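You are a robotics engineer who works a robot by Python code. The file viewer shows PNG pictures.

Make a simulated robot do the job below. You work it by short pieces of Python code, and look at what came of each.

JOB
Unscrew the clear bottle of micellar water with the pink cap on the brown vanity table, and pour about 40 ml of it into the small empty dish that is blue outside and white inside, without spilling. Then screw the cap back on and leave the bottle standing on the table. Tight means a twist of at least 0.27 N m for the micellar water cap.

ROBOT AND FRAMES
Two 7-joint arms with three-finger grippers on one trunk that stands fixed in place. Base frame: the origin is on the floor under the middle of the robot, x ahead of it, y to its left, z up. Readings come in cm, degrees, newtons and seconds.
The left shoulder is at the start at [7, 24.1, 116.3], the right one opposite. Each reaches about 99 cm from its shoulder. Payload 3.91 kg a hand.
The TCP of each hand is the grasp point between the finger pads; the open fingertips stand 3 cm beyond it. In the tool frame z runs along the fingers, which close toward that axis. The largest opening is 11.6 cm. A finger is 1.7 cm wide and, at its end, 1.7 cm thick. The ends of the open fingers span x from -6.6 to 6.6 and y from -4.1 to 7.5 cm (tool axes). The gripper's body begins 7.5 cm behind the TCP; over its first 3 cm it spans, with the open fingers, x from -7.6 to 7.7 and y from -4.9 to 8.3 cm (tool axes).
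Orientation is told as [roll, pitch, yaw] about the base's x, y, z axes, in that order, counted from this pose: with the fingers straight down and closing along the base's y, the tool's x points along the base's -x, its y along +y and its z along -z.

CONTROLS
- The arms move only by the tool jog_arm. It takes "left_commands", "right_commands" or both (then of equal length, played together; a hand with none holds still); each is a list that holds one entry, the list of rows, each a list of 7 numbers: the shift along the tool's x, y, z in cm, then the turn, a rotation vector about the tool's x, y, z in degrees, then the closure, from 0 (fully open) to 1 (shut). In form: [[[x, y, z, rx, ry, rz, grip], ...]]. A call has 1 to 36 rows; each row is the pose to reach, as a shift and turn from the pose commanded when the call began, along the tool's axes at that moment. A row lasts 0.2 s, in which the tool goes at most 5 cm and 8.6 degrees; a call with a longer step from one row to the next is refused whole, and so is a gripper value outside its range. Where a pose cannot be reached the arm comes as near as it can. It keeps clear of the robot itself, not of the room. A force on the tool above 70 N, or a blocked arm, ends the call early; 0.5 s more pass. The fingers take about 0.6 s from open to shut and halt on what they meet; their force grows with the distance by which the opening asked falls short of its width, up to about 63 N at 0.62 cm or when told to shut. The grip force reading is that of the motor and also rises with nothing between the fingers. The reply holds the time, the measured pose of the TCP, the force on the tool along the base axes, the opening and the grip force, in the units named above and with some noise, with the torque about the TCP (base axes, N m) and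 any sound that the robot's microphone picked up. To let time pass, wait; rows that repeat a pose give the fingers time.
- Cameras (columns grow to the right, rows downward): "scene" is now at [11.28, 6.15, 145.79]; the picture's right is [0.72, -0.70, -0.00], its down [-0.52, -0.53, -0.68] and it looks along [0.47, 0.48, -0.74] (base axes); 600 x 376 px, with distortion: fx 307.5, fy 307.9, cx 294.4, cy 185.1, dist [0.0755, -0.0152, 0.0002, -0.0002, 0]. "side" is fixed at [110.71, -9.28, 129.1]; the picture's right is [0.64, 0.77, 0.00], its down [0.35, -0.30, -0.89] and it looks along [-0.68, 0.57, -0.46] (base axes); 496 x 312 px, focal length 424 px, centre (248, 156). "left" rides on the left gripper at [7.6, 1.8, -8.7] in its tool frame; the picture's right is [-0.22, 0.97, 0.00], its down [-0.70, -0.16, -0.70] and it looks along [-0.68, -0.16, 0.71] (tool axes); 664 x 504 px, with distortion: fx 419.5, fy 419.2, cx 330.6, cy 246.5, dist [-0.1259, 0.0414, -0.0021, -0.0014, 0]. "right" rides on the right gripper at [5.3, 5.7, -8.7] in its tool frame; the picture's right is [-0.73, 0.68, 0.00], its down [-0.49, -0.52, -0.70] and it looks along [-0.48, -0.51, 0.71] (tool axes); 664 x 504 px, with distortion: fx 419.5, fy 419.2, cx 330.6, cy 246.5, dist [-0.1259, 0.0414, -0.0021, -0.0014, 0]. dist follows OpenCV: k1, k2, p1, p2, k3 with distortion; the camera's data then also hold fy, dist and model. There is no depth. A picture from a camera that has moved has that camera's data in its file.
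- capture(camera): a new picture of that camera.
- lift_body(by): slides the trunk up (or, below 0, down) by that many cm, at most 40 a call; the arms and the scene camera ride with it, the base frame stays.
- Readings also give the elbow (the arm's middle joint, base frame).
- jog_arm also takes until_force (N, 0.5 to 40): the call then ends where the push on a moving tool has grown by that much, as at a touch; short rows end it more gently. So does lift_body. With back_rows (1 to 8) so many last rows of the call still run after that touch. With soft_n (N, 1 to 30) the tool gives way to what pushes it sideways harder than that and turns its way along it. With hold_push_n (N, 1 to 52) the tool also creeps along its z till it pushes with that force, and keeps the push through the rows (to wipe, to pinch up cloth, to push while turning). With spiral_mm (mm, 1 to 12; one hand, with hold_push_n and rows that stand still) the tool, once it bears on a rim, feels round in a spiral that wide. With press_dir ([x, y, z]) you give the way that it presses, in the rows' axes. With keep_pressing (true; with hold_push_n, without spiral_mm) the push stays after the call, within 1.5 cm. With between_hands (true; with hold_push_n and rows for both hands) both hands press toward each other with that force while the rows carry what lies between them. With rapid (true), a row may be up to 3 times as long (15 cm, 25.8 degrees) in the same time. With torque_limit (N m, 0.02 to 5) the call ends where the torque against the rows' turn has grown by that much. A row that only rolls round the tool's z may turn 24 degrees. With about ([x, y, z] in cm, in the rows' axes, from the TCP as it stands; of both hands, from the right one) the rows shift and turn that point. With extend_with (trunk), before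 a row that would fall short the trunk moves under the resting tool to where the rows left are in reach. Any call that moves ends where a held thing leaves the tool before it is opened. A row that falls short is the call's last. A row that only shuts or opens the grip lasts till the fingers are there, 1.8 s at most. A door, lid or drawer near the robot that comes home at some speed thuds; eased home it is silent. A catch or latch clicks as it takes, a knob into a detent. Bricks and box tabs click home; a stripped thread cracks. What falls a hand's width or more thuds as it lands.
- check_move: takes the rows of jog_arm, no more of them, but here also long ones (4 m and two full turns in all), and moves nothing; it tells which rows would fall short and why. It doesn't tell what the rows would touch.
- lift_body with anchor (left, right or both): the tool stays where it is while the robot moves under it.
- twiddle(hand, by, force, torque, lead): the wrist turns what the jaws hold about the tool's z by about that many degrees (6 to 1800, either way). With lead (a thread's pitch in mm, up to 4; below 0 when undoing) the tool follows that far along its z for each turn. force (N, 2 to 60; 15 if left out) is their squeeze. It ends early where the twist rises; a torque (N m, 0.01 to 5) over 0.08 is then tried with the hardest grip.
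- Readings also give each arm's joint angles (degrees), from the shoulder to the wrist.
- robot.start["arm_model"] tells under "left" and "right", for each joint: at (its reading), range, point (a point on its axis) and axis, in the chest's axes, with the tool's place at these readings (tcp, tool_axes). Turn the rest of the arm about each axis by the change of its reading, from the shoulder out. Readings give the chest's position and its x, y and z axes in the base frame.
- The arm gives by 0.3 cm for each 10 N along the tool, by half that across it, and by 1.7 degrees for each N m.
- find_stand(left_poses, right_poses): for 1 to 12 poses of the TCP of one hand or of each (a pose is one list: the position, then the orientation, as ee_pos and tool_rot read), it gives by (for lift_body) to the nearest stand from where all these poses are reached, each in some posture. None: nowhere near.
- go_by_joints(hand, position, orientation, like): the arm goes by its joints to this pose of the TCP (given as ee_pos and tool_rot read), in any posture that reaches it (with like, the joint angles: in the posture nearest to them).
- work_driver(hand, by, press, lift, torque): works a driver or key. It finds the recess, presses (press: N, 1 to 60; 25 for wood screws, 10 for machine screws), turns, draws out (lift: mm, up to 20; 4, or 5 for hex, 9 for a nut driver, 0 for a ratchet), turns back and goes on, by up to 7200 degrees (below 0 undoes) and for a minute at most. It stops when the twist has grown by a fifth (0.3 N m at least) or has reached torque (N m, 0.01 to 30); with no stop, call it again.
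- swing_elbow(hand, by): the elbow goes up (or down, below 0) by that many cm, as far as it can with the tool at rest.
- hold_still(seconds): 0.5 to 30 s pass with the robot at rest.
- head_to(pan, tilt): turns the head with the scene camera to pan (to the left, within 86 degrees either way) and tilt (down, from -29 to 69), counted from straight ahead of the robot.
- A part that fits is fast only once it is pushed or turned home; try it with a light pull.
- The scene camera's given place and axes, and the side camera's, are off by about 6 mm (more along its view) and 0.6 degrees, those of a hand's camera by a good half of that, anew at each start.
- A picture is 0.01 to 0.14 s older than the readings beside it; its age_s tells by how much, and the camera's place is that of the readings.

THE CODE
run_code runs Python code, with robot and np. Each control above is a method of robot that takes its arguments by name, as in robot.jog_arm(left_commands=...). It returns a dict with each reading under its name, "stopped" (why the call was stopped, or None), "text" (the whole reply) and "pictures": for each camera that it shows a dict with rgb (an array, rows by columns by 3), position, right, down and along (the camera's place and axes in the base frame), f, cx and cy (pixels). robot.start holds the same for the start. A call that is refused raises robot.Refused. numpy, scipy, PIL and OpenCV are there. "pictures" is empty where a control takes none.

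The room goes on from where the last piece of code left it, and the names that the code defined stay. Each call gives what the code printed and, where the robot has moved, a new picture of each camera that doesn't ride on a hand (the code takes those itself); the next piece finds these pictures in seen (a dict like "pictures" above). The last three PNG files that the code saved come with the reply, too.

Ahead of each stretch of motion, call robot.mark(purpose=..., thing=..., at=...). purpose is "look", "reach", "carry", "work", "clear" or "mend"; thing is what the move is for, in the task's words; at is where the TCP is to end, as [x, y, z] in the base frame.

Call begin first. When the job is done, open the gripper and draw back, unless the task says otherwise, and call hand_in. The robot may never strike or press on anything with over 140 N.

Request:
begin()

```text
The code runs in /workdir/runs/start0.
time: 0.0
left_ee_pos: [34.52, 51.74, 102.06]
left_tool_rot: [0.1, 0.1, 0.0]
left_wrist_force: [0.1, -0.3, 0.3]
left_torque: [0.02, -0.04, -0.02]
left_grip_width: 11.6
left_grip_force: 0.1
left_joint angles: [160.8, -2.0, -50.8, 127.4, 37.0, -51.3, -52.8]
left_elbow: [21.16, 25.76, 150.63]
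right_ee_pos: [42.65, 8.25, 110.95]
right_tool_rot: [-0.1, 0.2, 0.0]
right_wrist_force: [-0.6, 0.0, 0.5]
right_torque: [-0.05, 0.02, -0.02]
right_grip_width: 11.61
right_grip_force: 0.1
right_joint angles: [125.9, 14.8, 80.8, 106.2, 93.6, 98.3, -123.9]
right_elbow: [37.18, -30.29, 137.58]
trunk travel left (down, up): [-70.0, 14.0]
chest position: [0.43, 0.18, 116.18]
chest axes: [[1.0, 0.0004, -0.0032], [-0.0004, 1.0, -0.0012], [0.0032, 0.0012, 1.0]]
head pan, tilt: [45.8, 47.4]
at 0 s; pictures: scene, side
```

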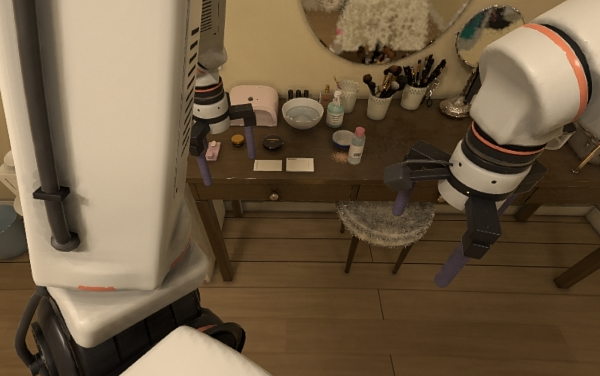

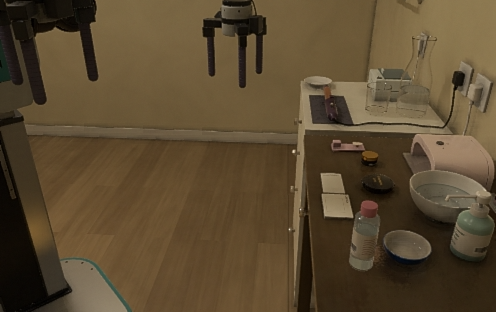

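```python
import numpy as np, cv2
from PIL import Image
S=robot.start
print(S.keys())
for k,v in S['pictures'].items():
    print(k,{a:(b if a!='rgb' else b.shape) for a,b in v.items()})
print(S['arm_model'])
def crop(p,box,s,name):
    im=Image.fromarray(p['rgb']).crop(box); im=im.resize((im.width*s,im.height*s),Image.BICUBIC); im.save(name)
crop(S['pictures']['scene'],(220,70,440,200),5,'a.png')
crop(S['pictures']['side'],(300,130,496,312),5,'b.png')
```

```text
dict_keys(['stopped', 'text', 'time', 'left_ee_pos', 'left_tool_rot', 'left_wrist_force', 'left_torque', 'left_grip_width', 'left_grip_force', 'left_joint angles', 'left_elbow', 'right_ee_pos', 'right_tool_rot', 'right_wrist_force', 'right_torque', 'right_grip_width', 'right_grip_force', 'right_joint angles', 'right_elbow', 'trunk travel left (down, up)', 'chest position', 'chest axes', 'head pan, tilt', 'pictures', 'arm_model'])
scene {'position': array([ 11.28,   6.15, 145.79]), 'right': array([ 0.7167, -0.6974, -0.0014]), 'down': array([-0.5152, -0.528 , -0.6751]), 'along': array([ 0.47  ,  0.4846, -0.7377]), 'f': 307.5, 'cx': 294.4, 'cy': 185.1, 'fy': 307.9, 'dist': array([ 0.0755, -0.0152,  0.0002, -0.0002,  0.    ]), 'model': 'radial', 'age_s': 0.047, 'rgb': (376, 600, 3)}
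right {'position': array([ 37.33,  14.  , 119.66]), 'right': array([7.325e-01, 6.807e-01, 6.000e-04]), 'down': array([ 0.4857, -0.5233,  0.7002]), 'along': array([ 0.477 , -0.5126, -0.7139]), 'f': 419.5, 'cx': 330.6, 'cy': 246.5, 'fy': 419.2, 'dist': array([-0.1259,  0.0414, -0.0021, -0.0014,  0.    ]), 'model': 'radial', 'age_s': 0.038, 'rgb': (504, 664, 3)}
left {'position': array([ 26.9 ,  53.44, 110.72]), 'right': array([ 0.2243,  0.9745, -0.    ]), 'down': array([ 0.6971, -0.1604,  0.6988]), 'along': array([ 0.681 , -0.1567, -0.7153]), 'f': 419.5, 'cx': 330.6, 'cy': 246.5, 'fy': 419.2, 'dist': array([-0.1259,  0.0414, -0.0021, -0.0014,  0.    ]), 'model': 'radial', 'age_s': 0.033, 'rgb': (504, 664, 3)}
side {'position': array([110.71,  -9.28, 129.1 ]), 'right': array([0.6436, 0.7654, 0.    ]), 'down': array([ 0.3525, -0.2964, -0.8876]), 'along': array([-0.6794,  0.5713, -0.4605]), 'f': 424.3, 'cx': 248.0, 'cy': 156.0, 'age_s': 0.028, 'rgb': (312, 496, 3)}
{'left': {'at': [160.84, -2.01, -50.84, 127.38, 37.0, -51.33, -52.77], 'range': [[-66.0, 170.0], [-23.0, 147.0], [-147.0, 147.0], [2.0, 144.0], [-164.0, 164.0], [-164.0, 164.0], [-172.0, 172.0]], 'point': [[6.63, 16.37, 0.08], [6.63, 23.96, 0.09], [10.24, 23.56, 10.58], [20.63, 25.14, 34.48], [26.21, 34.53, 27.64], [33.75, 51.45, 8.67], [33.78, 51.46, 3.17]], 'axis': [[0.0, -1.0, -0.0012], [-0.9456, -0.0004, 0.3252], [-0.325, 0.0362, -0.945], [-0.7261, 0.6307, 0.2739], [-0.2842, -0.6379, 0.7157], [0.6863, -0.525, 0.5034], [-0.0062, -0.0019, 1.0]], 'slides': [False, False, False, False, False, False, False], 'tcp': [33.88, 51.49, -13.83], 'tool_axes': [[-1.0, 0.0002, -0.0062], [0.0001, 1.0, 0.0019], [0.0062, 0.0019, -1.0]]}, 'right': {'at': [125.92, 14.75, 80.76, 106.19, 93.6, 98.27, -123.92], 'range': [[-66.0, 170.0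], [-23.0, 147.0], [-147.0, 147.0], [2.0, 144.0], [-164.0, 164.0], [-164.0, 164.0], [-172.0, 172.0]], 'point': [[6.63, -16.65, 0.04], [6.63, -24.24, 0.03], [15.3, -27.08, 6.35], [36.51, -30.59, 21.17], [40.07, -18.19, 21.22], [41.88, 8.0, 17.51], [41.9, 8.01, 12.01]], 'axis': [[0.0, -1.0, -0.0012], [0.5893, 0.001, -0.8079], [0.7813, -0.2553, 0.5695], [-0.5486, 0.1543, 0.8217], [0.068, 0.9878, -0.14], [-0.716, 0.4843, -0.5027], [0.0049, 0.0019, -1.0]], 'slides': [False, False, False, False, False, False, False], 'tcp': [41.98, 8.04, -4.99], 'tool_axes': [[-1.0, 0.0003, -0.0049], [0.0002, 1.0, 0.0019], [0.0049, 0.0019, -1.0]]}}
at 0 s; pictures: a.png, b.png
```

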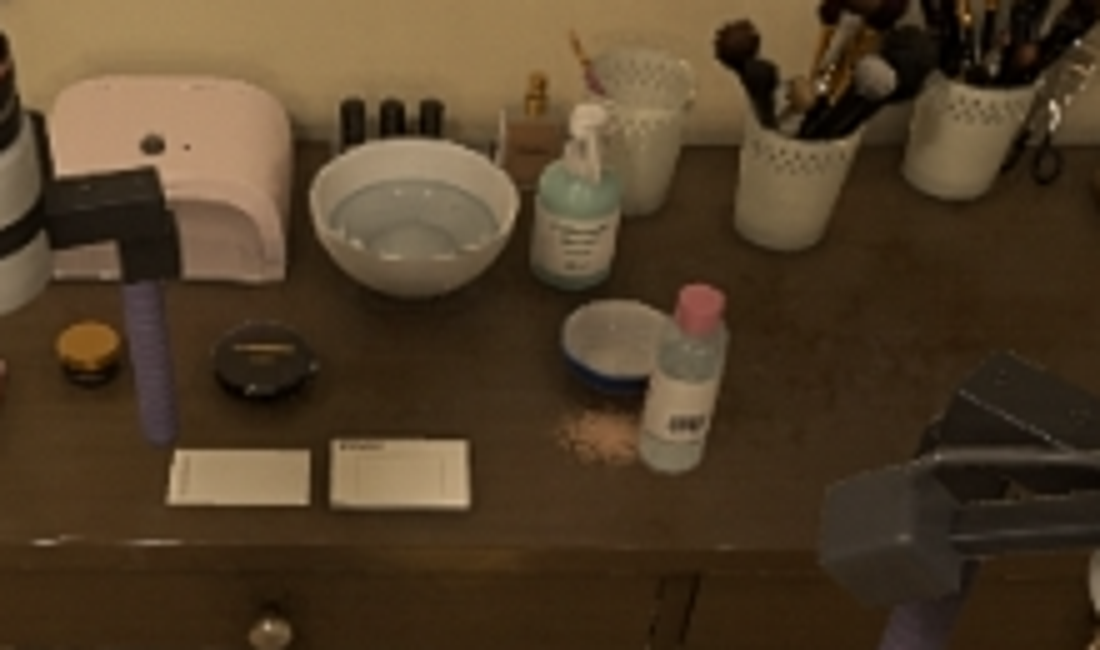

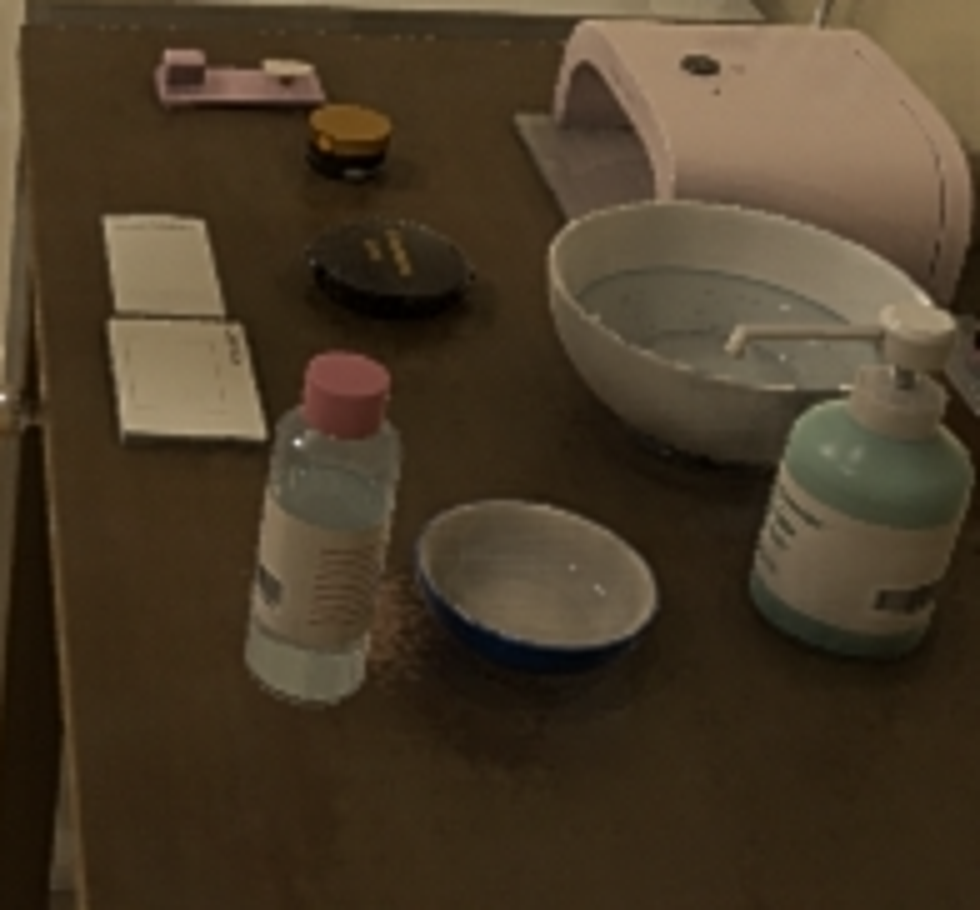

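```python
P=S['pictures']
Image.fromarray(P['left']['rgb']).save('l.png'); Image.fromarray(P['right']['rgb']).save('r.png')
def K(p): return np.array([[p['f'],0,p['cx']],[0,p.get('fy',p['f']),p['cy']],[0,0,1.]])
def RM(p): return np.array([p['right'],p['down'],p['along']]).T
def ray(p,u,v):
    d=p.get('dist',np.zeros(5))
    x=cv2.undistortPointsIter(np.array([[[u,v]]],float),K(p),np.array(d,float),None,None,(3,50,1e-9))[0,0]
    r=RM(p)@np.array([x[0],x[1],1]); return np.array(p['position'],float),r/np.linalg.norm(r)
def proj(p,X):
    X=np.atleast_2d(X).astype(float); c=(X-p['position'])@RM(p)
    return cv2.projectPoints(c,np.zeros(3),np.zeros(3),K(p),np.array(p.get('dist',np.zeros(5)),float))[0][:,0]
def tri(*rs):
    A=np.zeros((3,3));b=np.zeros(3)
    for o,d in rs:
        M=np.eye(3)-np.outer(d,d);A+=M;b+=M@o
    X=np.linalg.solve(A,b)
    return X,[round(float(np.linalg.norm(np.cross(X-o,d))),2) for o,d in rs]
def onz(r,z): o,d=r; return o+d*(z-o[2])/d[2]
sc=lambda u,v: ray(P['scene'],220+(u+.5)/5-.5,70+(v+.5)/5-.5)
sd=lambda u,v: ray(P['side'],300+(u+.5)/5-.5,130+(v+.5)/5-.5)
np.set_printoptions(precision=2,suppress=True)
print('cap top',tri(sc(702,297),sd(348,373)))
print('dish rim c',tri(sc(620,339),sd(537,574)))
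print('bottle base',tri(sc(671,451),sd(304,668)))
print('card corner',tri(sc(470,506),sd(122,438)),tri(sc(468,440),sd(265,437)),tri(sc(168,504),sd(103,216)))
print('jar top',tri(sc(88,345),sd(350,125)))
print('pump top',tri(sc(589,113),sd(920,318)))
print('bowl rim',tri(sc(414,200),sd(750,295)))
```

```text
cap top (array([77.59, 46.05, 88.43]), [0.33, 0.33])
dish rim c (array([81.81, 54.27, 78.09]), [0.4, 0.4])
bottle base (array([77.78, 46.1 , 75.54]), [0.5, 0.5])
card corner (array([64.17, 51.59, 75.95]), [0.51, 0.51]) (array([68.36, 55.8 , 76.29]), [0.44, 0.44]) (array([50.65, 65.58, 75.74]), [0.36, 0.36])
jar top (array([55.22, 79.53, 78.09]), [0.29, 0.29])
pump top (array([88.64, 64.45, 88.36]), [0.15, 0.15])
bowl rim (array([79.71, 72.44, 81.86]), [0.11, 0.11])
at 0 s; pictures: l.png, r.png
```

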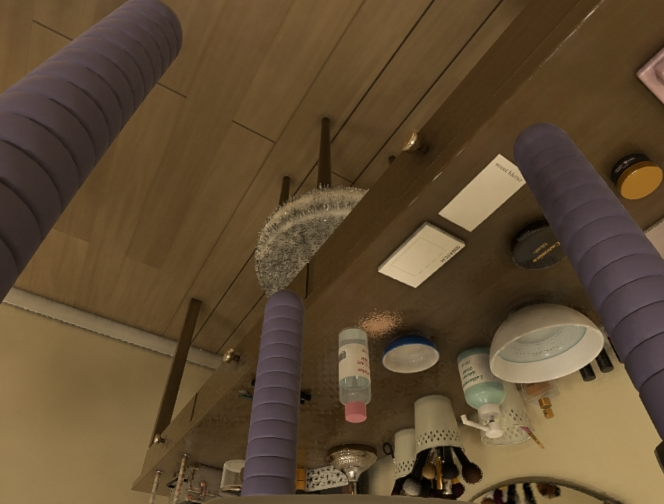

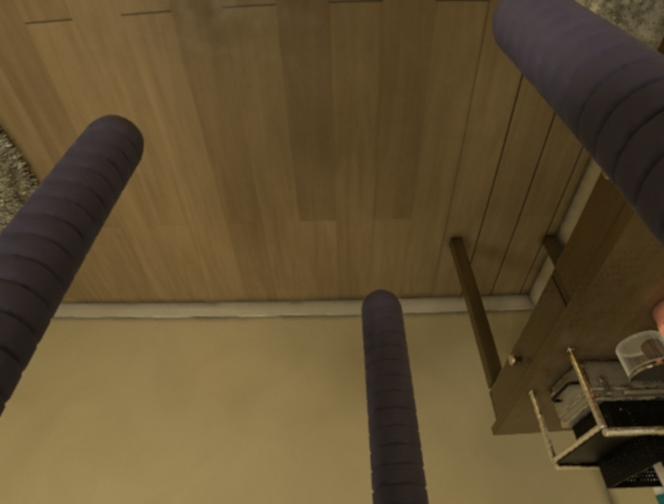

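```python
def cap(c,n=1):
    ps=[robot.capture(camera=c)['pictures'][c] for i in range(n)]
    p=dict(ps[-1]); p['rgb']=np.clip(np.mean([q['rgb'].astype(float) for q in ps],0)+.5,0,255).astype(np.uint8)
    for k in('position','right','down','along'): p[k]=np.mean([q[k] for q in ps],0)
    return p
L0=cap('left',4); SD0=cap('side',4); SC0=cap('scene',4)
def crop(p,box,s,name,g=1.0,pts=None):
    a=(255*np.clip(p['rgb']/255.*g,0,1)).astype(np.uint8)
    im=Image.fromarray(a).crop(box); im=im.resize((im.width*s,im.height*s),Image.BICUBIC)
    a=np.array(im)
    if pts is not None:
        for X,col in pts:
            for u,v in proj(p,X):
                cv2.circle(a,(int(round((u-box[0]+.5)*s-.5)),int(round((v-box[1]+.5)*s-.5))),1,col,-1)
    Image.fromarray(a).save(name)
crop(L0,(320,300,460,440),8,'a.png',1.5)
crop(SD0,(335,190,445,280),10,'b.png',1.7)
crop(SC0,(320,115,380,175),14,'c.png',1.6)
print(robot.capture(camera='left')['text'])
```

```text
taken
at 0 s; pictures: a.png, b.png, c.png
```

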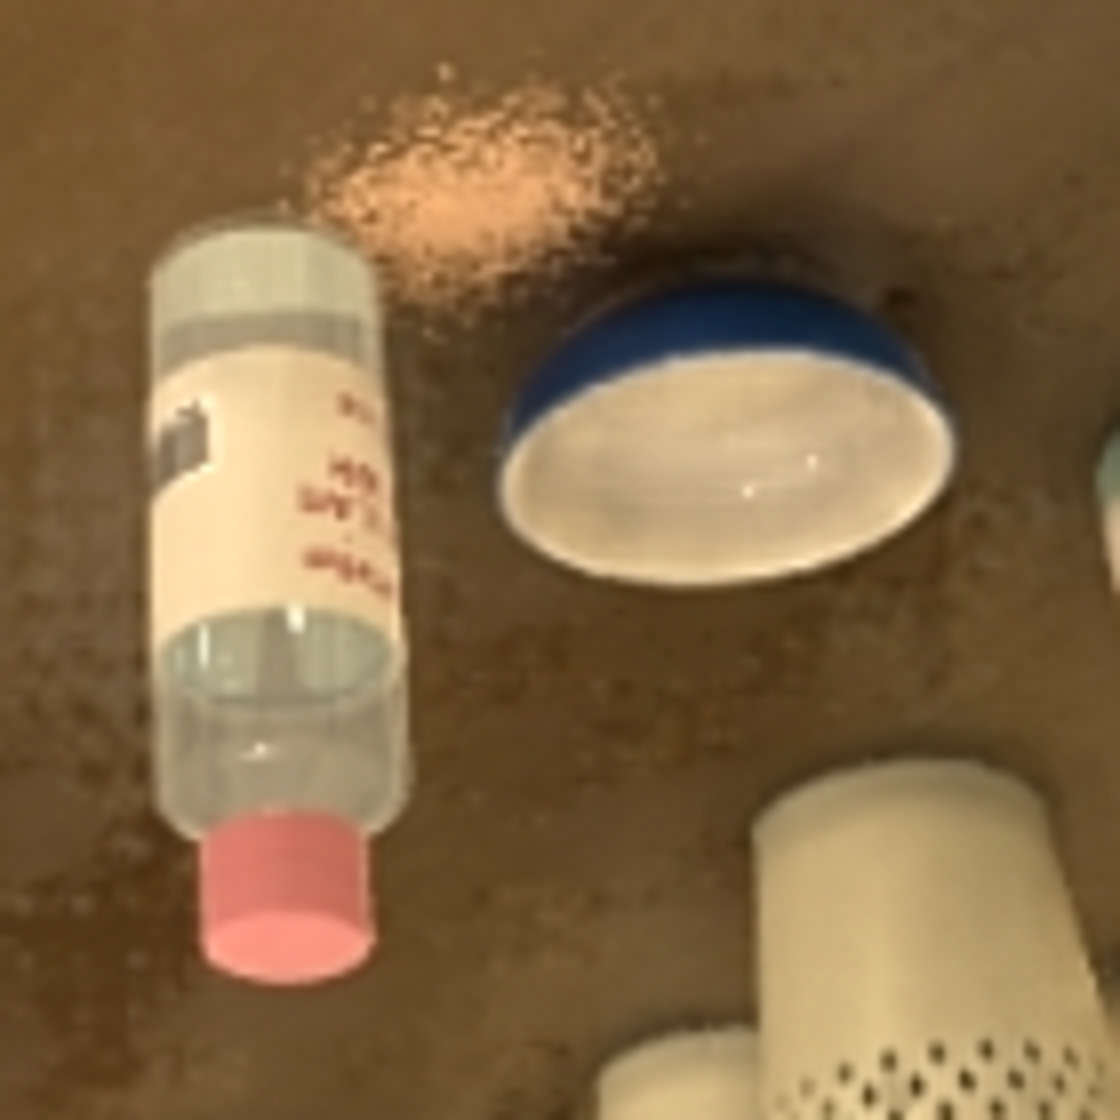

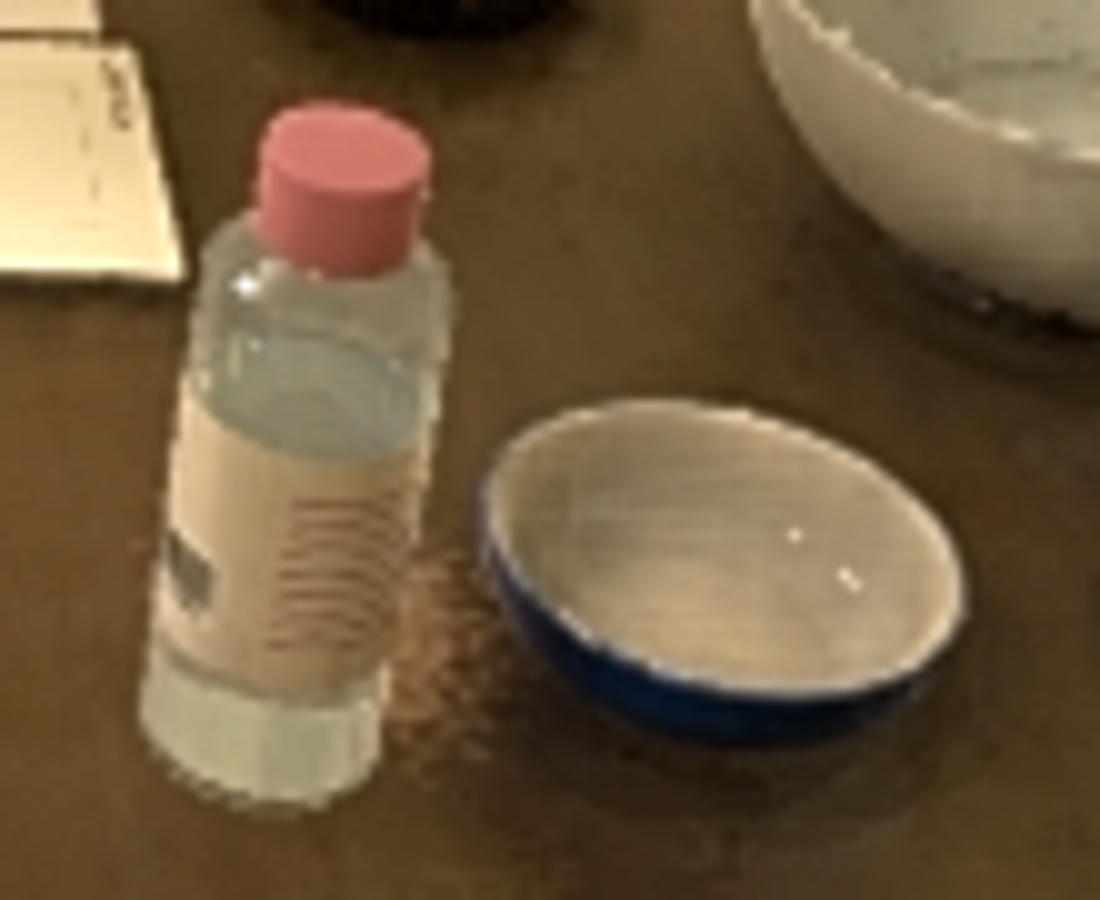

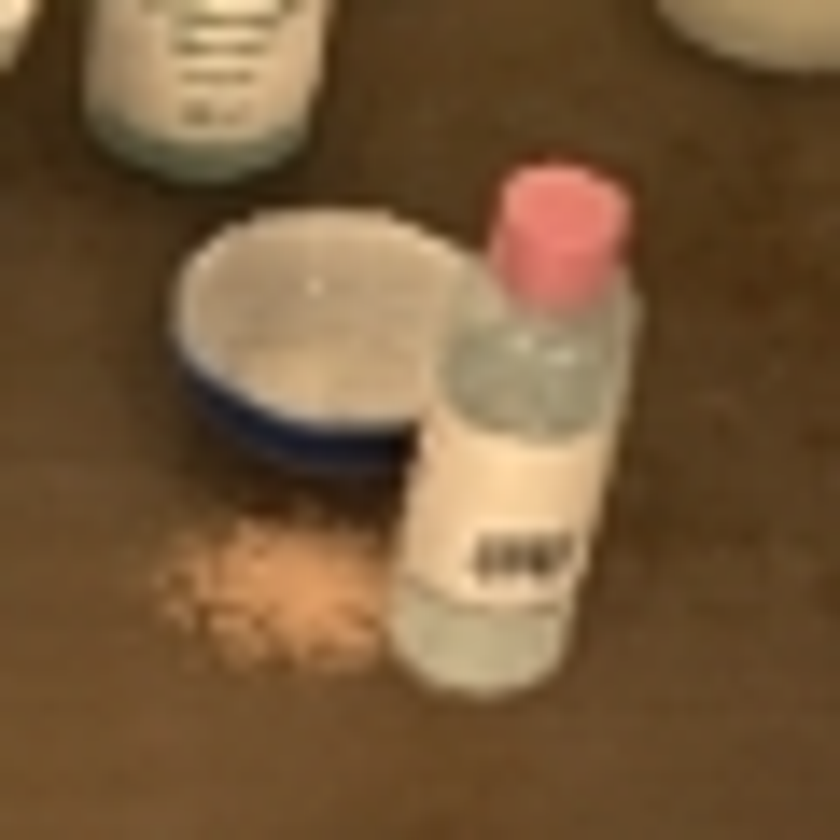

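```python
crop(L0,(370,120,664,300),4,'a.png',1.5)
crop(SD0,(290,125,410,225),10,'b.png',1.7)
crop(SC0,(200,125,330,205),9,'c.png',1.6)
```

```text
at 0 s; pictures: a.png, b.png, c.png
```

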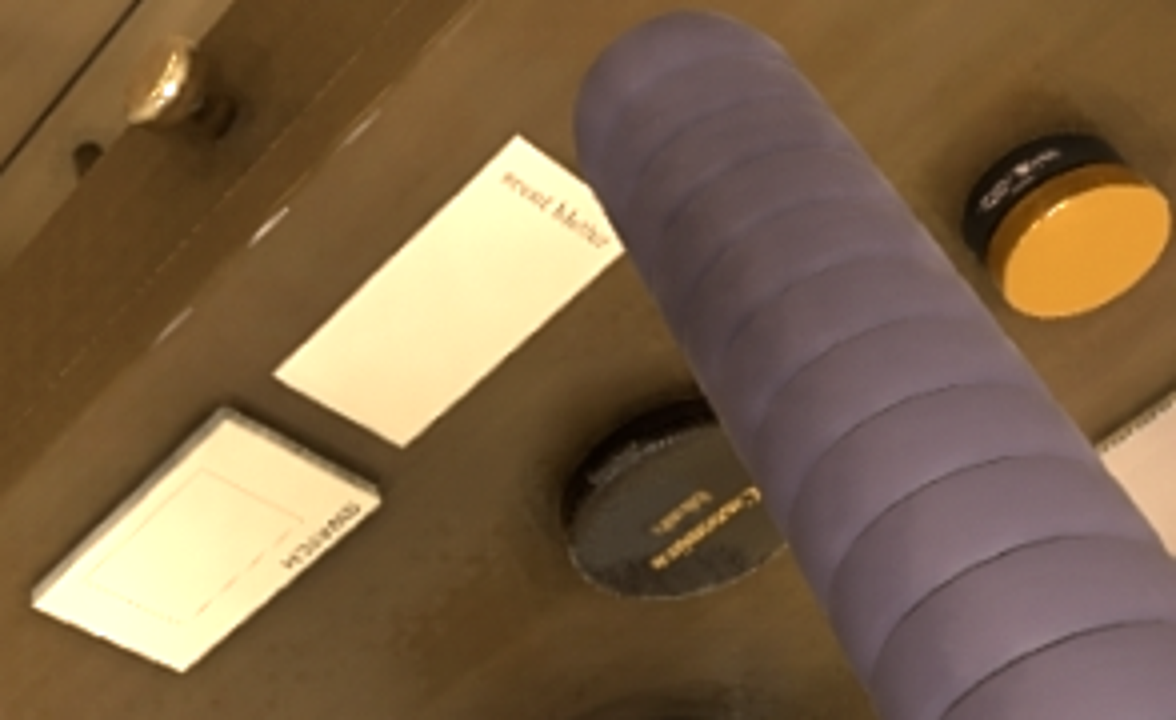

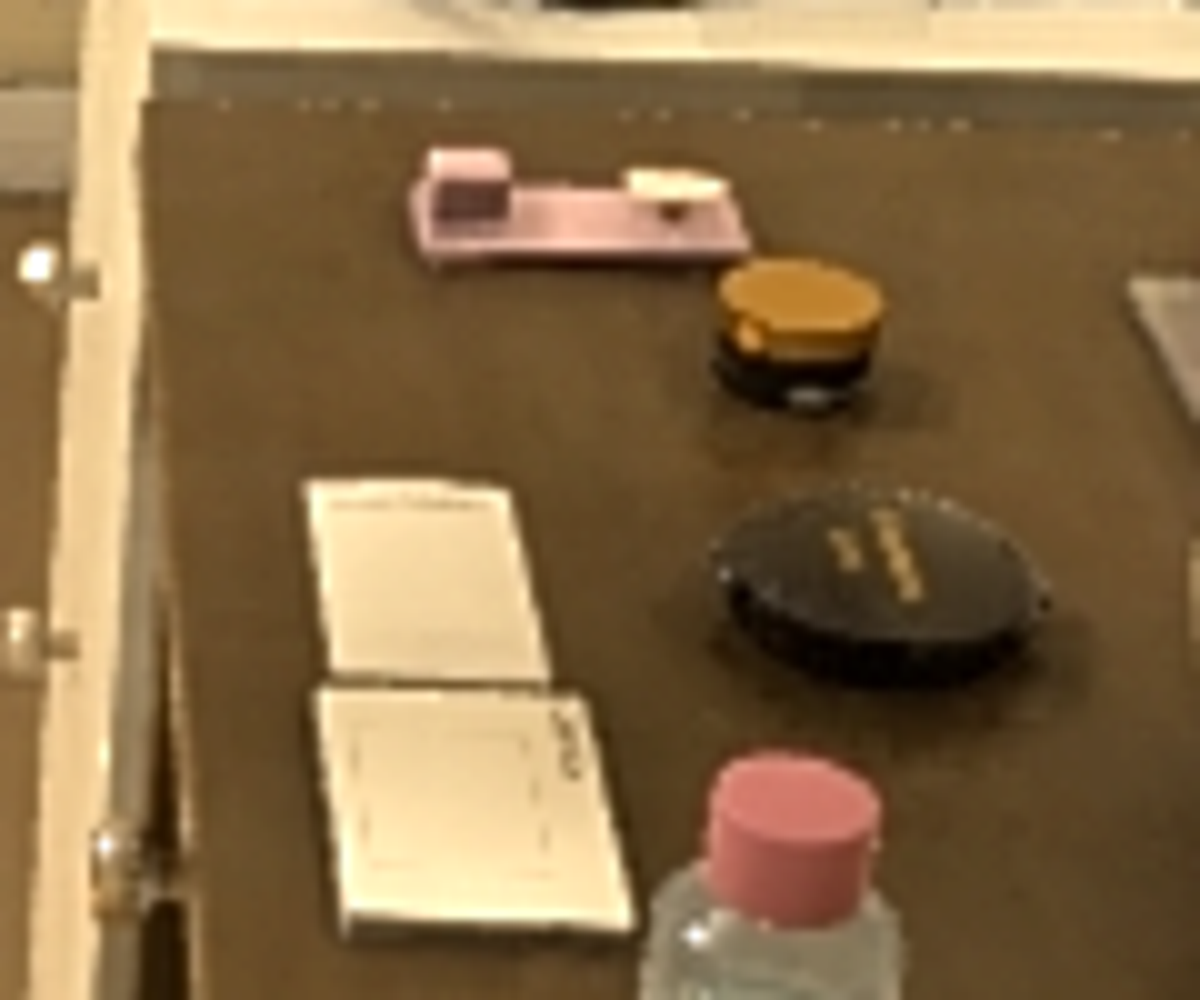

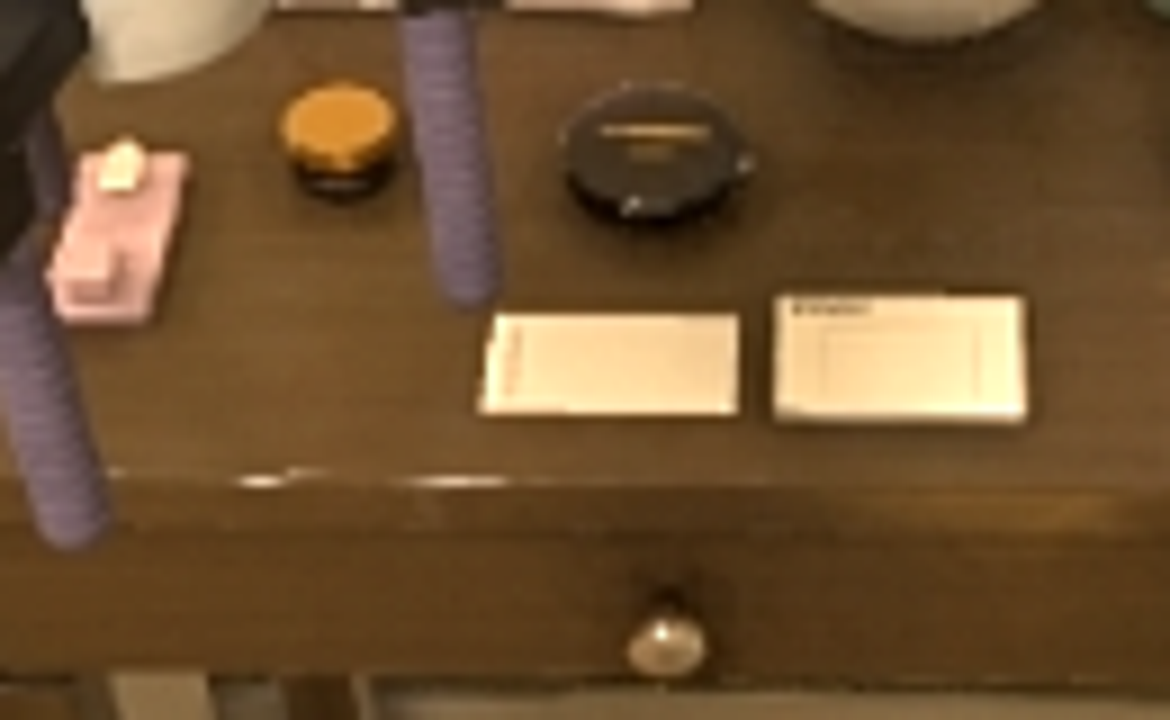

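```python
from scipy.spatial.transform import Rotation as Rot
R0=np.diag([-1.,1,-1])
def rpy2R(r): return Rot.from_euler('xyz',r,degrees=True).as_matrix()@R0
def R2rpy(R): return Rot.from_matrix(R@R0.T).as_euler('xyz',degrees=True)
def pose(r,h): return np.array(r[h+'_ee_pos'],float),rpy2R(r[h+'_tool_rot'])
def tips(r,h,z=2.15,w=None):
    p,R=pose(r,h); a=(w or r[h+'_grip_width'])/2+.85
    return np.array([p+R@np.array(t) for t in [(0,a,z),(a*.866,-a/2,z),(-a*.866,-a/2,z)]])
T=np.vstack([tips(S,'left'),tips(S,'right')]); print(T)
print(proj(SD0,T)); print(proj(SC0,T))
crop(SD0,(0,0,290,120),5,'a.png',1.8,[(T,(0,255,0))])
crop(SC0,(180,100,280,200),9,'b.png',1.8,[(T,(0,255,0))])
crop(SC0,(370,170,550,300),6,'c.png',1.8,[(T,(0,255,0))])
```

```text
[[ 34.52  58.39  99.92]
 [ 28.76  48.42  99.91]
 [ 40.28  48.42  99.89]
 [ 42.64  14.9  108.79]
 [ 36.88   4.92 108.83]
 [ 48.41   4.92 108.79]]
[[259.27  70.14]
 [212.33  72.52]
 [242.74  83.95]
 [ 93.35  75.73]
 [ 17.99  79.19]
 [ 40.58  98.24]]
[[207.26 147.1 ]
 [210.9  183.36]
 [255.27 156.64]
 [404.6  213.33]
 [451.13 286.32]
 [491.44 231.77]]
at 0 s; pictures: a.png, b.png, c.png
```

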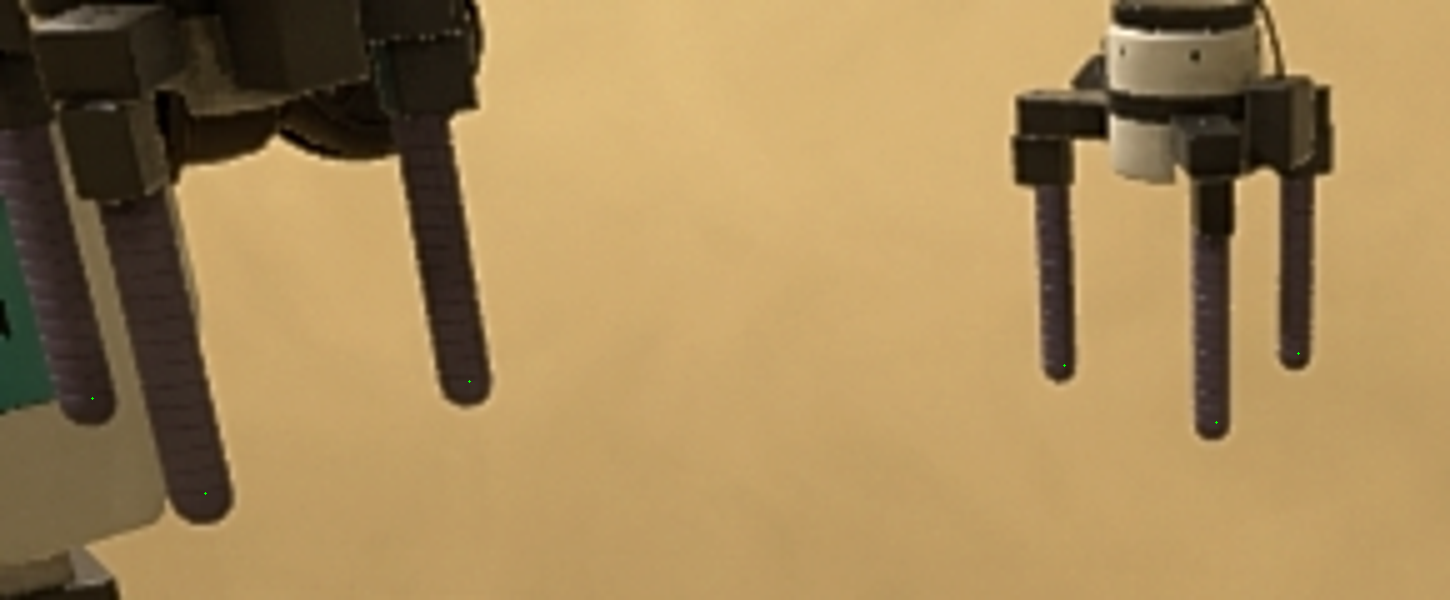

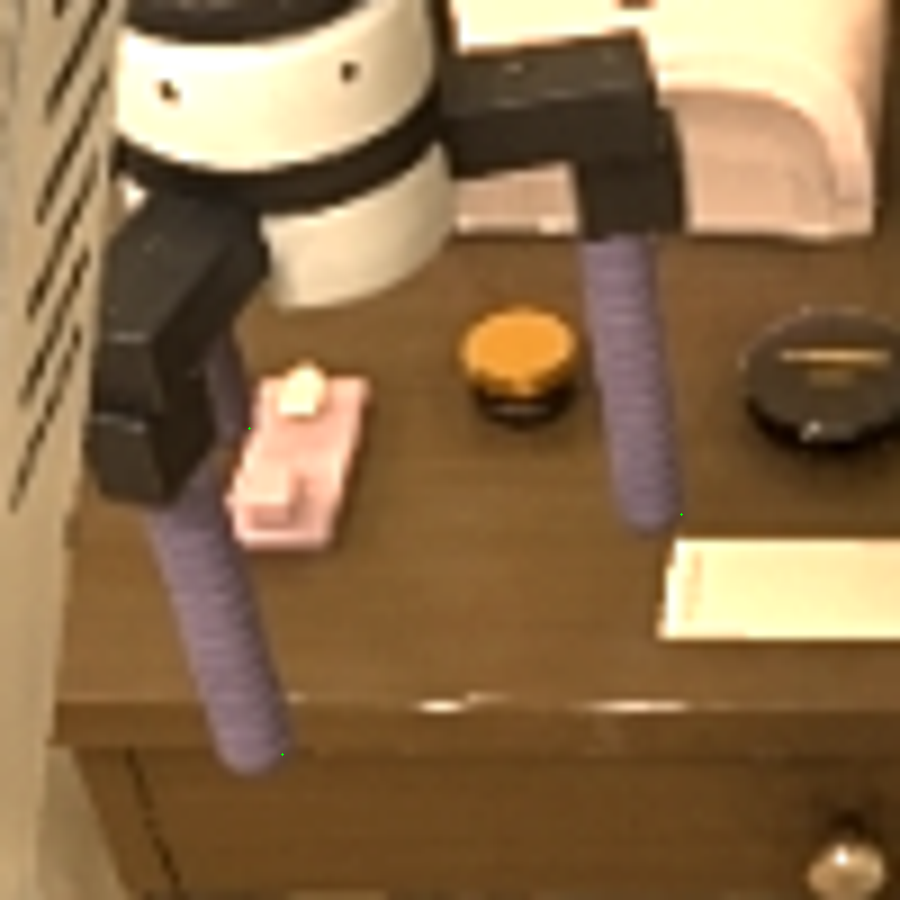

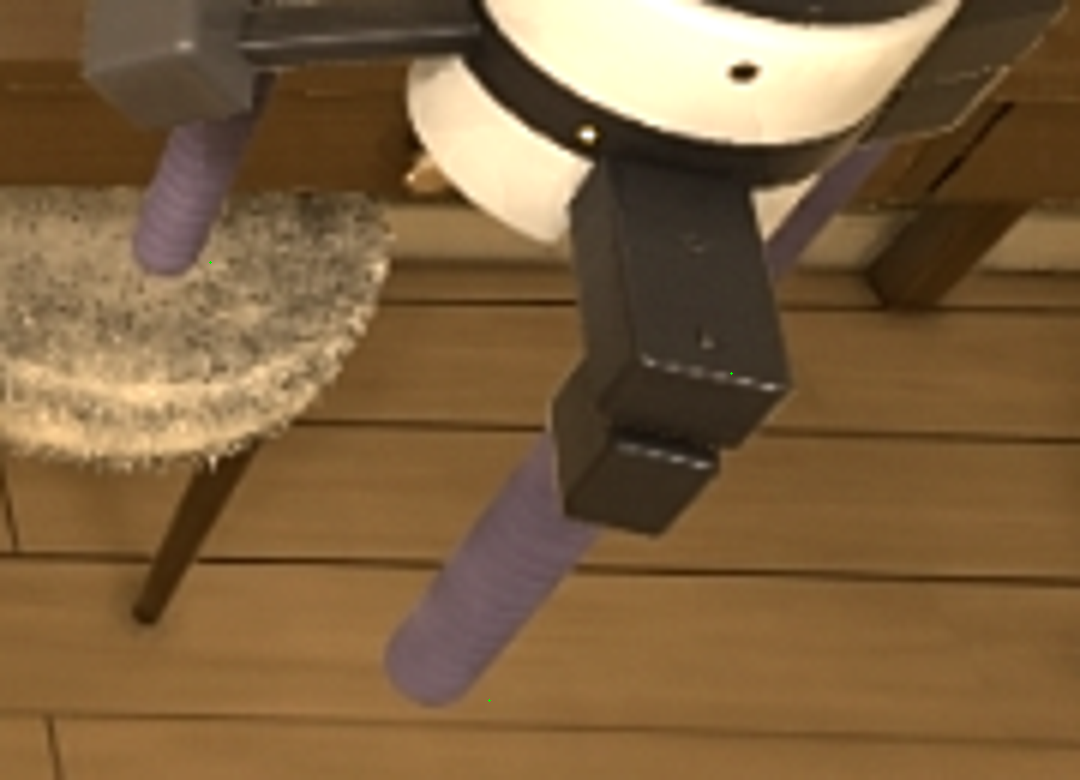

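```python
from scipy.optimize import least_squares
def px(box,s): return lambda u,v:(box[0]+(u+.5)/s-.5,box[1]+(v+.5)/s-.5)
la=px((320,300),8); lb=px((370,120),4); da=px((335,190),10); db=px((290,125),10); ca=px((320,115),14); cb=px((200,125),9)
dt=px((0,0),5); ct=px((180,100),9); cu=px((370,170),6)
obs={'cap':{'L':la(288,947),'D':da(345,148),'C':ca(565,208)},
'dish':{'L':la(727,468),'D':da(725,547),'C':ca(340,317)},
'a1':{'L':lb(32,606),'D':db(342,912),'C':cb(1027,417)},
'a2':{'L':lb(184,673),'D':db(634,924),'C':cb(1024,296)},
'a3':{'L':lb(382,501),'D':db(582,696),'C':cb(777,295)},
'a4':{'L':lb(225,418),'D':db(316,689),'C':cb(775,413)},
'b1':{'L':lb(273,375),'D':db(332,672),'C':cb(738,414)},
'b2':{'L':lb(402,448),'D':db(552,682),'C':cb(739,314)},
'b4':{'L':lb(518,134),'D':db(304,481),'C':cb(478,413)},
'jar':{'L':lb(1086,249),'D':db(801,294),'C':cb(339,122)}}
known=[(T[0],'D',dt(1294,354)),(T[1],'D',dt(1060,365)),(T[2],'D',dt(1212,422)),(T[3],'D',dt(466,381)),(T[4],'D',dt(88,398)),(T[5],'D',dt(201,492)),
(T[1],'C',ct(252,737)),(T[2],'C',ct(650,500)),(T[3],'C',cu(166,243)),(T[4],'C',cu(431,660)),
(T[0],'L',(543,152)),(T[2],'L',(285,310))]
def adj(p,x):
    q=dict(p); Rr=Rot.from_rotvec(np.radians(x[3:6])).as_matrix()
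    q['position']=p['position']+x[:3]
    for k in('right','down','along'): q[k]=Rr@p[k]
    return q
base={'L':L0,'D':SD0,'C':SC0}; sig={'L':(.25,.25),'D':(.5,.45),'C':(.5,.45)}
names=list(obs)
X0=np.array([tri(*[ray(base[c],*uv) for c,uv in obs[n].items()])[0] for n in names])
def res(x):
    cams={c:adj(base[c],x[6*i:6*i+6]) for i,c in enumerate('LDC')}; X=x[18:].reshape(-1,3); r=[]
    for i,c in enumerate('LDC'): r+=list(x[6*i:6*i+3]/sig[c][0])+list(x[6*i+3:6*i+6]/sig[c][1])
    for n,Xn in zip(names,X):
        for c,uv in obs[n].items(): r+=list((proj(cams[c],Xn)[0]-uv)/.4)
    for Xn,c,uv in known: r+=list((proj(cams[c],Xn)[0]-uv)/(2.5 if c=='L' else .8))
    return np.array(r)
so=least_squares(res,np.r_[np.zeros(18),X0.ravel()]); xc=so.x[:18].reshape(3,6); print(xc, so.cost)
XB=dict(zip(names,so.x[18:].reshape(-1,3)))
for n in names: print(n,XB[n])
La,Da,Ca=[adj(base[c],xc[i]) for i,c in enumerate('LDC')]
print(so.fun[-24:])
print(proj(L0,T[:3]),proj(La,T[:3]))
```

```text
[[-0.22  0.07  0.04  0.1   0.01  0.01]
 [ 0.04 -0.07 -0.11  0.01  0.08 -0.14]
 [-0.32 -0.87  0.4  -0.23 -0.15 -0.35]] 9.39867101047874
cap [78.1  44.99 88.7 ]
dish [82.33 52.89 78.66]
a1 [64.61 50.66 76.48]
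a2 [68.9  54.95 76.51]
a3 [62.54 61.26 76.5 ]
a4 [58.34 56.98 76.43]
b1 [57.6  58.43 75.88]
b2 [61.17 61.98 75.89]
b4 [51.13 64.81 75.93]
jar [55.77 78.69 78.39]
[ 0.09 -0.37 -0.06 -0.08 -0.02 -0.15 -0.26 -0.17 -0.06  0.03  0.03  0.17
  0.13 -0.04 -0.16 -0.05  0.15 -0.26  0.07  0.61  0.12 -0.18  0.16  0.01]
[[547.37 145.63]
 [148.02  24.26]
 [285.75 307.14]] [[543.3  151.54]
 [149.54  33.61]
 [285.4  310.02]]
at 0 s; pictures: none, as the robot has not moved
```

```python
def ring(c,r,ax=(0,0,1),n=60):
    ax=np.array(ax,float);ax/=np.linalg.norm(ax); a=np.cross(ax,[1,0.1,0.2]);a/=np.linalg.norm(a);b=np.cross(ax,a)
    t=np.linspace(0,2*np.pi,n,endpoint=False); return np.array(c)+r*(np.outer(np.cos(t),a)+np.outer(np.sin(t),b))
B=np.array([78.1,44.99,0]); ZT=75.85; D=np.array([82.33,52.89,78.66])
G=(0,255,0);Rd=(255,0,0);Bl=(0,100,255);Y=(255,255,0)
pts=[(ring(B+[0,0,88.7],1.36),G),(ring(B+[0,0,86.8],1.36),G),(ring(B+[0,0,ZT],2.08),Rd),(ring(B+[0,0,85.5],2.08),Rd),(ring(B+[0,0,83.3],2.0),Bl),(ring(D,4.15),G),(ring([D[0],D[1],ZT],2),Y)]
crop(La,(320,300,460,440),8,'a.png',1.5,pts)
crop(Da,(335,190,445,280),10,'b.png',1.7,pts)
crop(Ca,(320,115,380,175),14,'c.png',1.6,pts)
# table edge
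print([onz(ray(Ca,*cb(u,v)),ZT) for u,v in[(260,481),(460,481),(1000,490)]], onz(ray(Da,*db(143,102)),ZT), onz(ray(Ca,480,183),ZT))
```

```text
[array([43.47, 67.57, 75.85]), array([48.45, 62.7 , 75.85]), array([61.68, 49.14, 75.85])] [32.5  78.78 75.85] [97.27 11.88 75.85]
at 0 s; pictures: a.png, b.png, c.png
```

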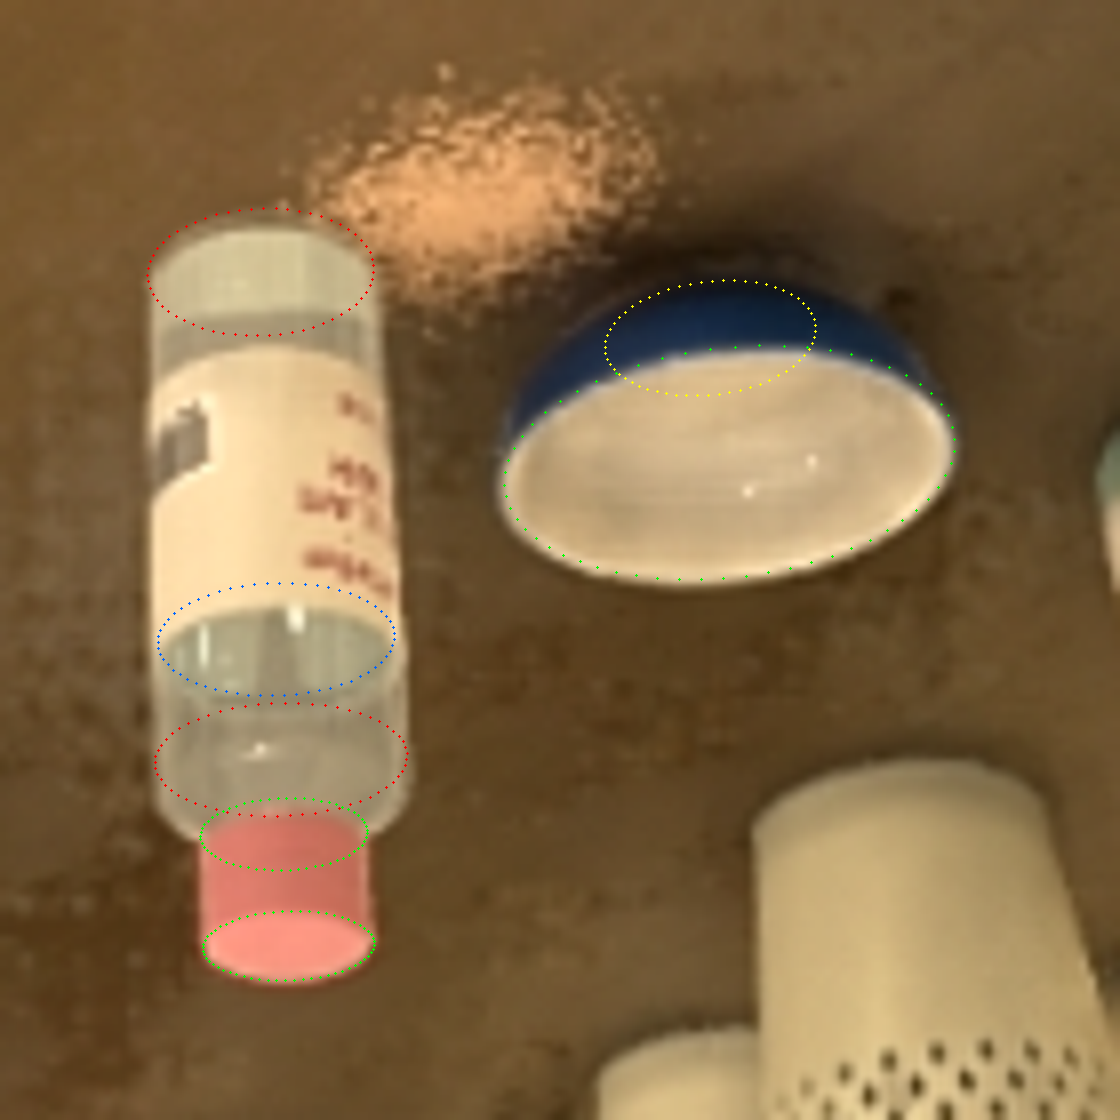

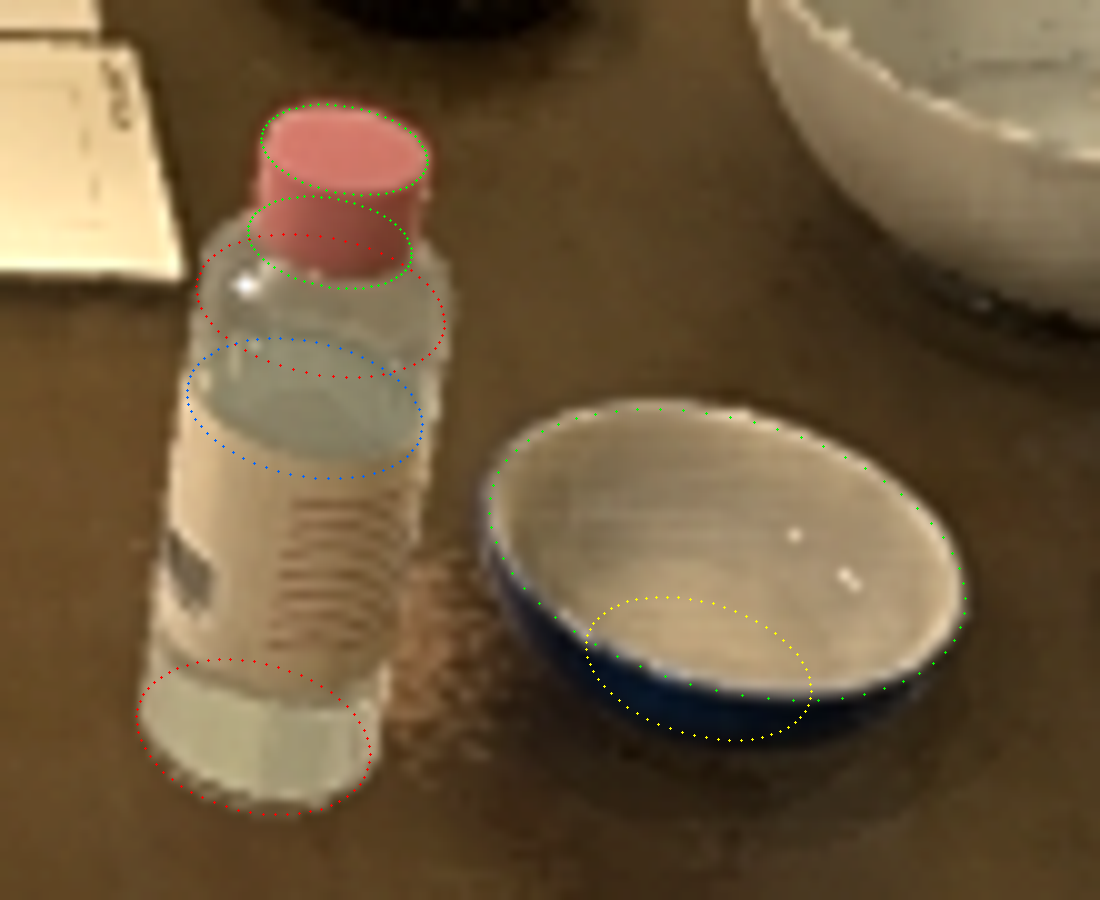

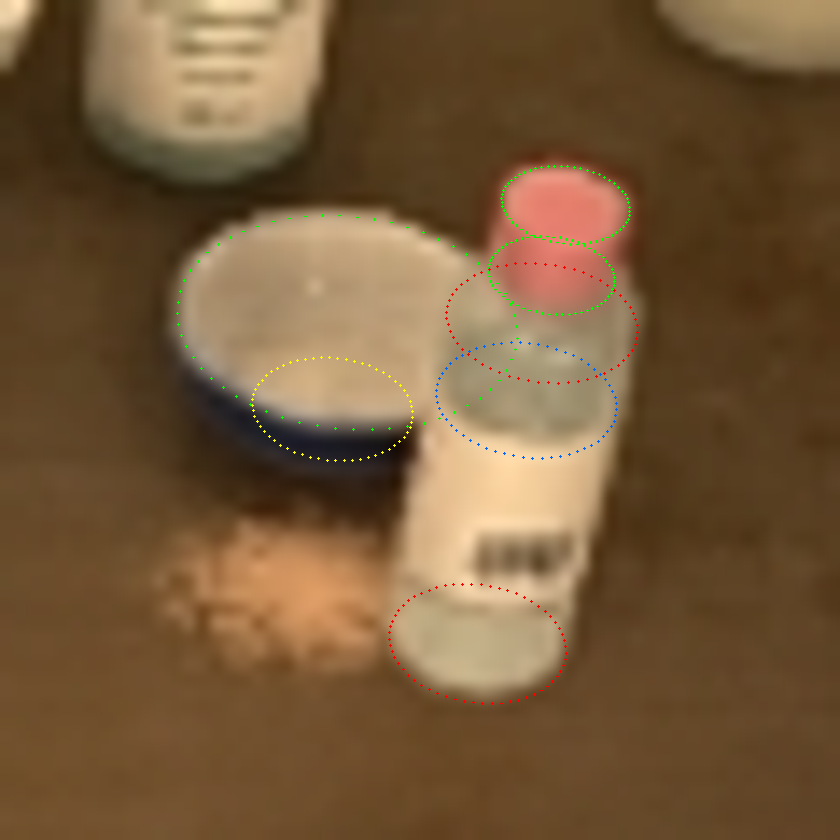

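```python
AM=S['arm_model']
def fk(h,q,chest=None,allp=False):
    m=AM[h]; Rr=np.eye(3); t=np.zeros(3); ps=[]
    for i in range(7):
        a=np.array(m['axis'][i]);a=a/np.linalg.norm(a); p=np.array(m['point'][i])
        ps.append(Rr@p+t)
        Ri=Rot.from_rotvec(a*np.radians(q[i]-m['at'][i])).as_matrix()
        t=t+Rr@(p-Ri@p); Rr=Rr@Ri
    cp=np.array(S['chest position'] if chest is None else chest); CA=np.array(S['chest axes']).T
    P_=cp+CA@(Rr@np.array(m['tcp'])+t); R_=CA@Rr@np.array(m['tool_axes']).T
    if allp: return P_,R_,np.array([cp+CA@x for x in ps])
    return P_,R_
def ik(h,p,R,q0,chest=None,w=0.002):
    lo,hi=np.array(AM[h]['range']).T; q0=np.clip(q0,lo+.01,hi-.01)
    def f(q):
        P_,R_=fk(h,q,chest); return np.r_[P_-p,np.degrees(Rot.from_matrix(R_@R.T).as_rotvec())*.5,w*(q-q0)]
    s=least_squares(f,q0,bounds=(lo,hi),max_nfev=60); return s.x,np.linalg.norm(s.fun[:6])
def Rside(head,pitch):
    f=np.array([np.cos(np.radians(head)),np.sin(np.radians(head)),0]);up=np.array([0,0,1.]);a=np.radians(pitch)
    z=np.cos(a)*f-np.sin(a)*up; x=np.sin(a)*f+np.cos(a)*up; return np.array([x,np.cross(z,x),z]).T
print(fk('left',S['left_joint angles']))
rng=np.random.default_rng(0)
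lo,hi=np.array(AM['left']['range']).T
Rg=Rside(40,10); pg=np.array([78.1,45,81.5])
for i in range(14):
    q,e=ik('left',pg,Rg,rng.uniform(lo,hi) if i else np.array(S['left_joint angles']))
    if e<.1: print(i,q.round(),fk('left',q,allp=True)[2][3])
# neighbours
pts=[(ring([80.2,71.3,82.4],7.4),G),(ring([88.6,63.3,ZT+1],3.2),Y),(ring([88.6,63.3,88.7],1),Y)]
crop(La,(440,280,640,480),5,'a.png',1.5,pts); crop(Da,(380,150,496,280),8,'b.png',1.7,pts)
```

```text
(array([ 34.24,  51.64, 102.14]), array([[-1.,  0.,  0.],
       [ 0.,  1.,  0.],
       [-0.,  0., -1.]]))
2 [ 27.  32. 147.  80. -59.  72.  66.] [23.97 42.54 88.74]
3 [  66.   47.   81.   79. -164.  -88.  -37.] [ 32.16  48.87 104.46]
4 [ 51.  46. 105.  80. -44.  85.  82.] [29.16 48.64 99.15]
5 [ 59.  47.  92.  80. -40.  87.  87.] [ 30.85  48.98 102.19]
6 [ 27.  33. 147.  80. -59.  72.  66.] [23.97 42.54 88.74]
8 [  97.   28.   26.   80. -136.  -85.   -8.] [ 40.48  40.31 117.23]
10 [ 29.  35. 143.  79. 164. -74. -71.] [24.48 43.69 89.88]
13 [ 60.  47.  91.  80. -39.  87.  87.] [ 30.98  48.98 102.42]
at 0 s; pictures: a.png, b.png
```

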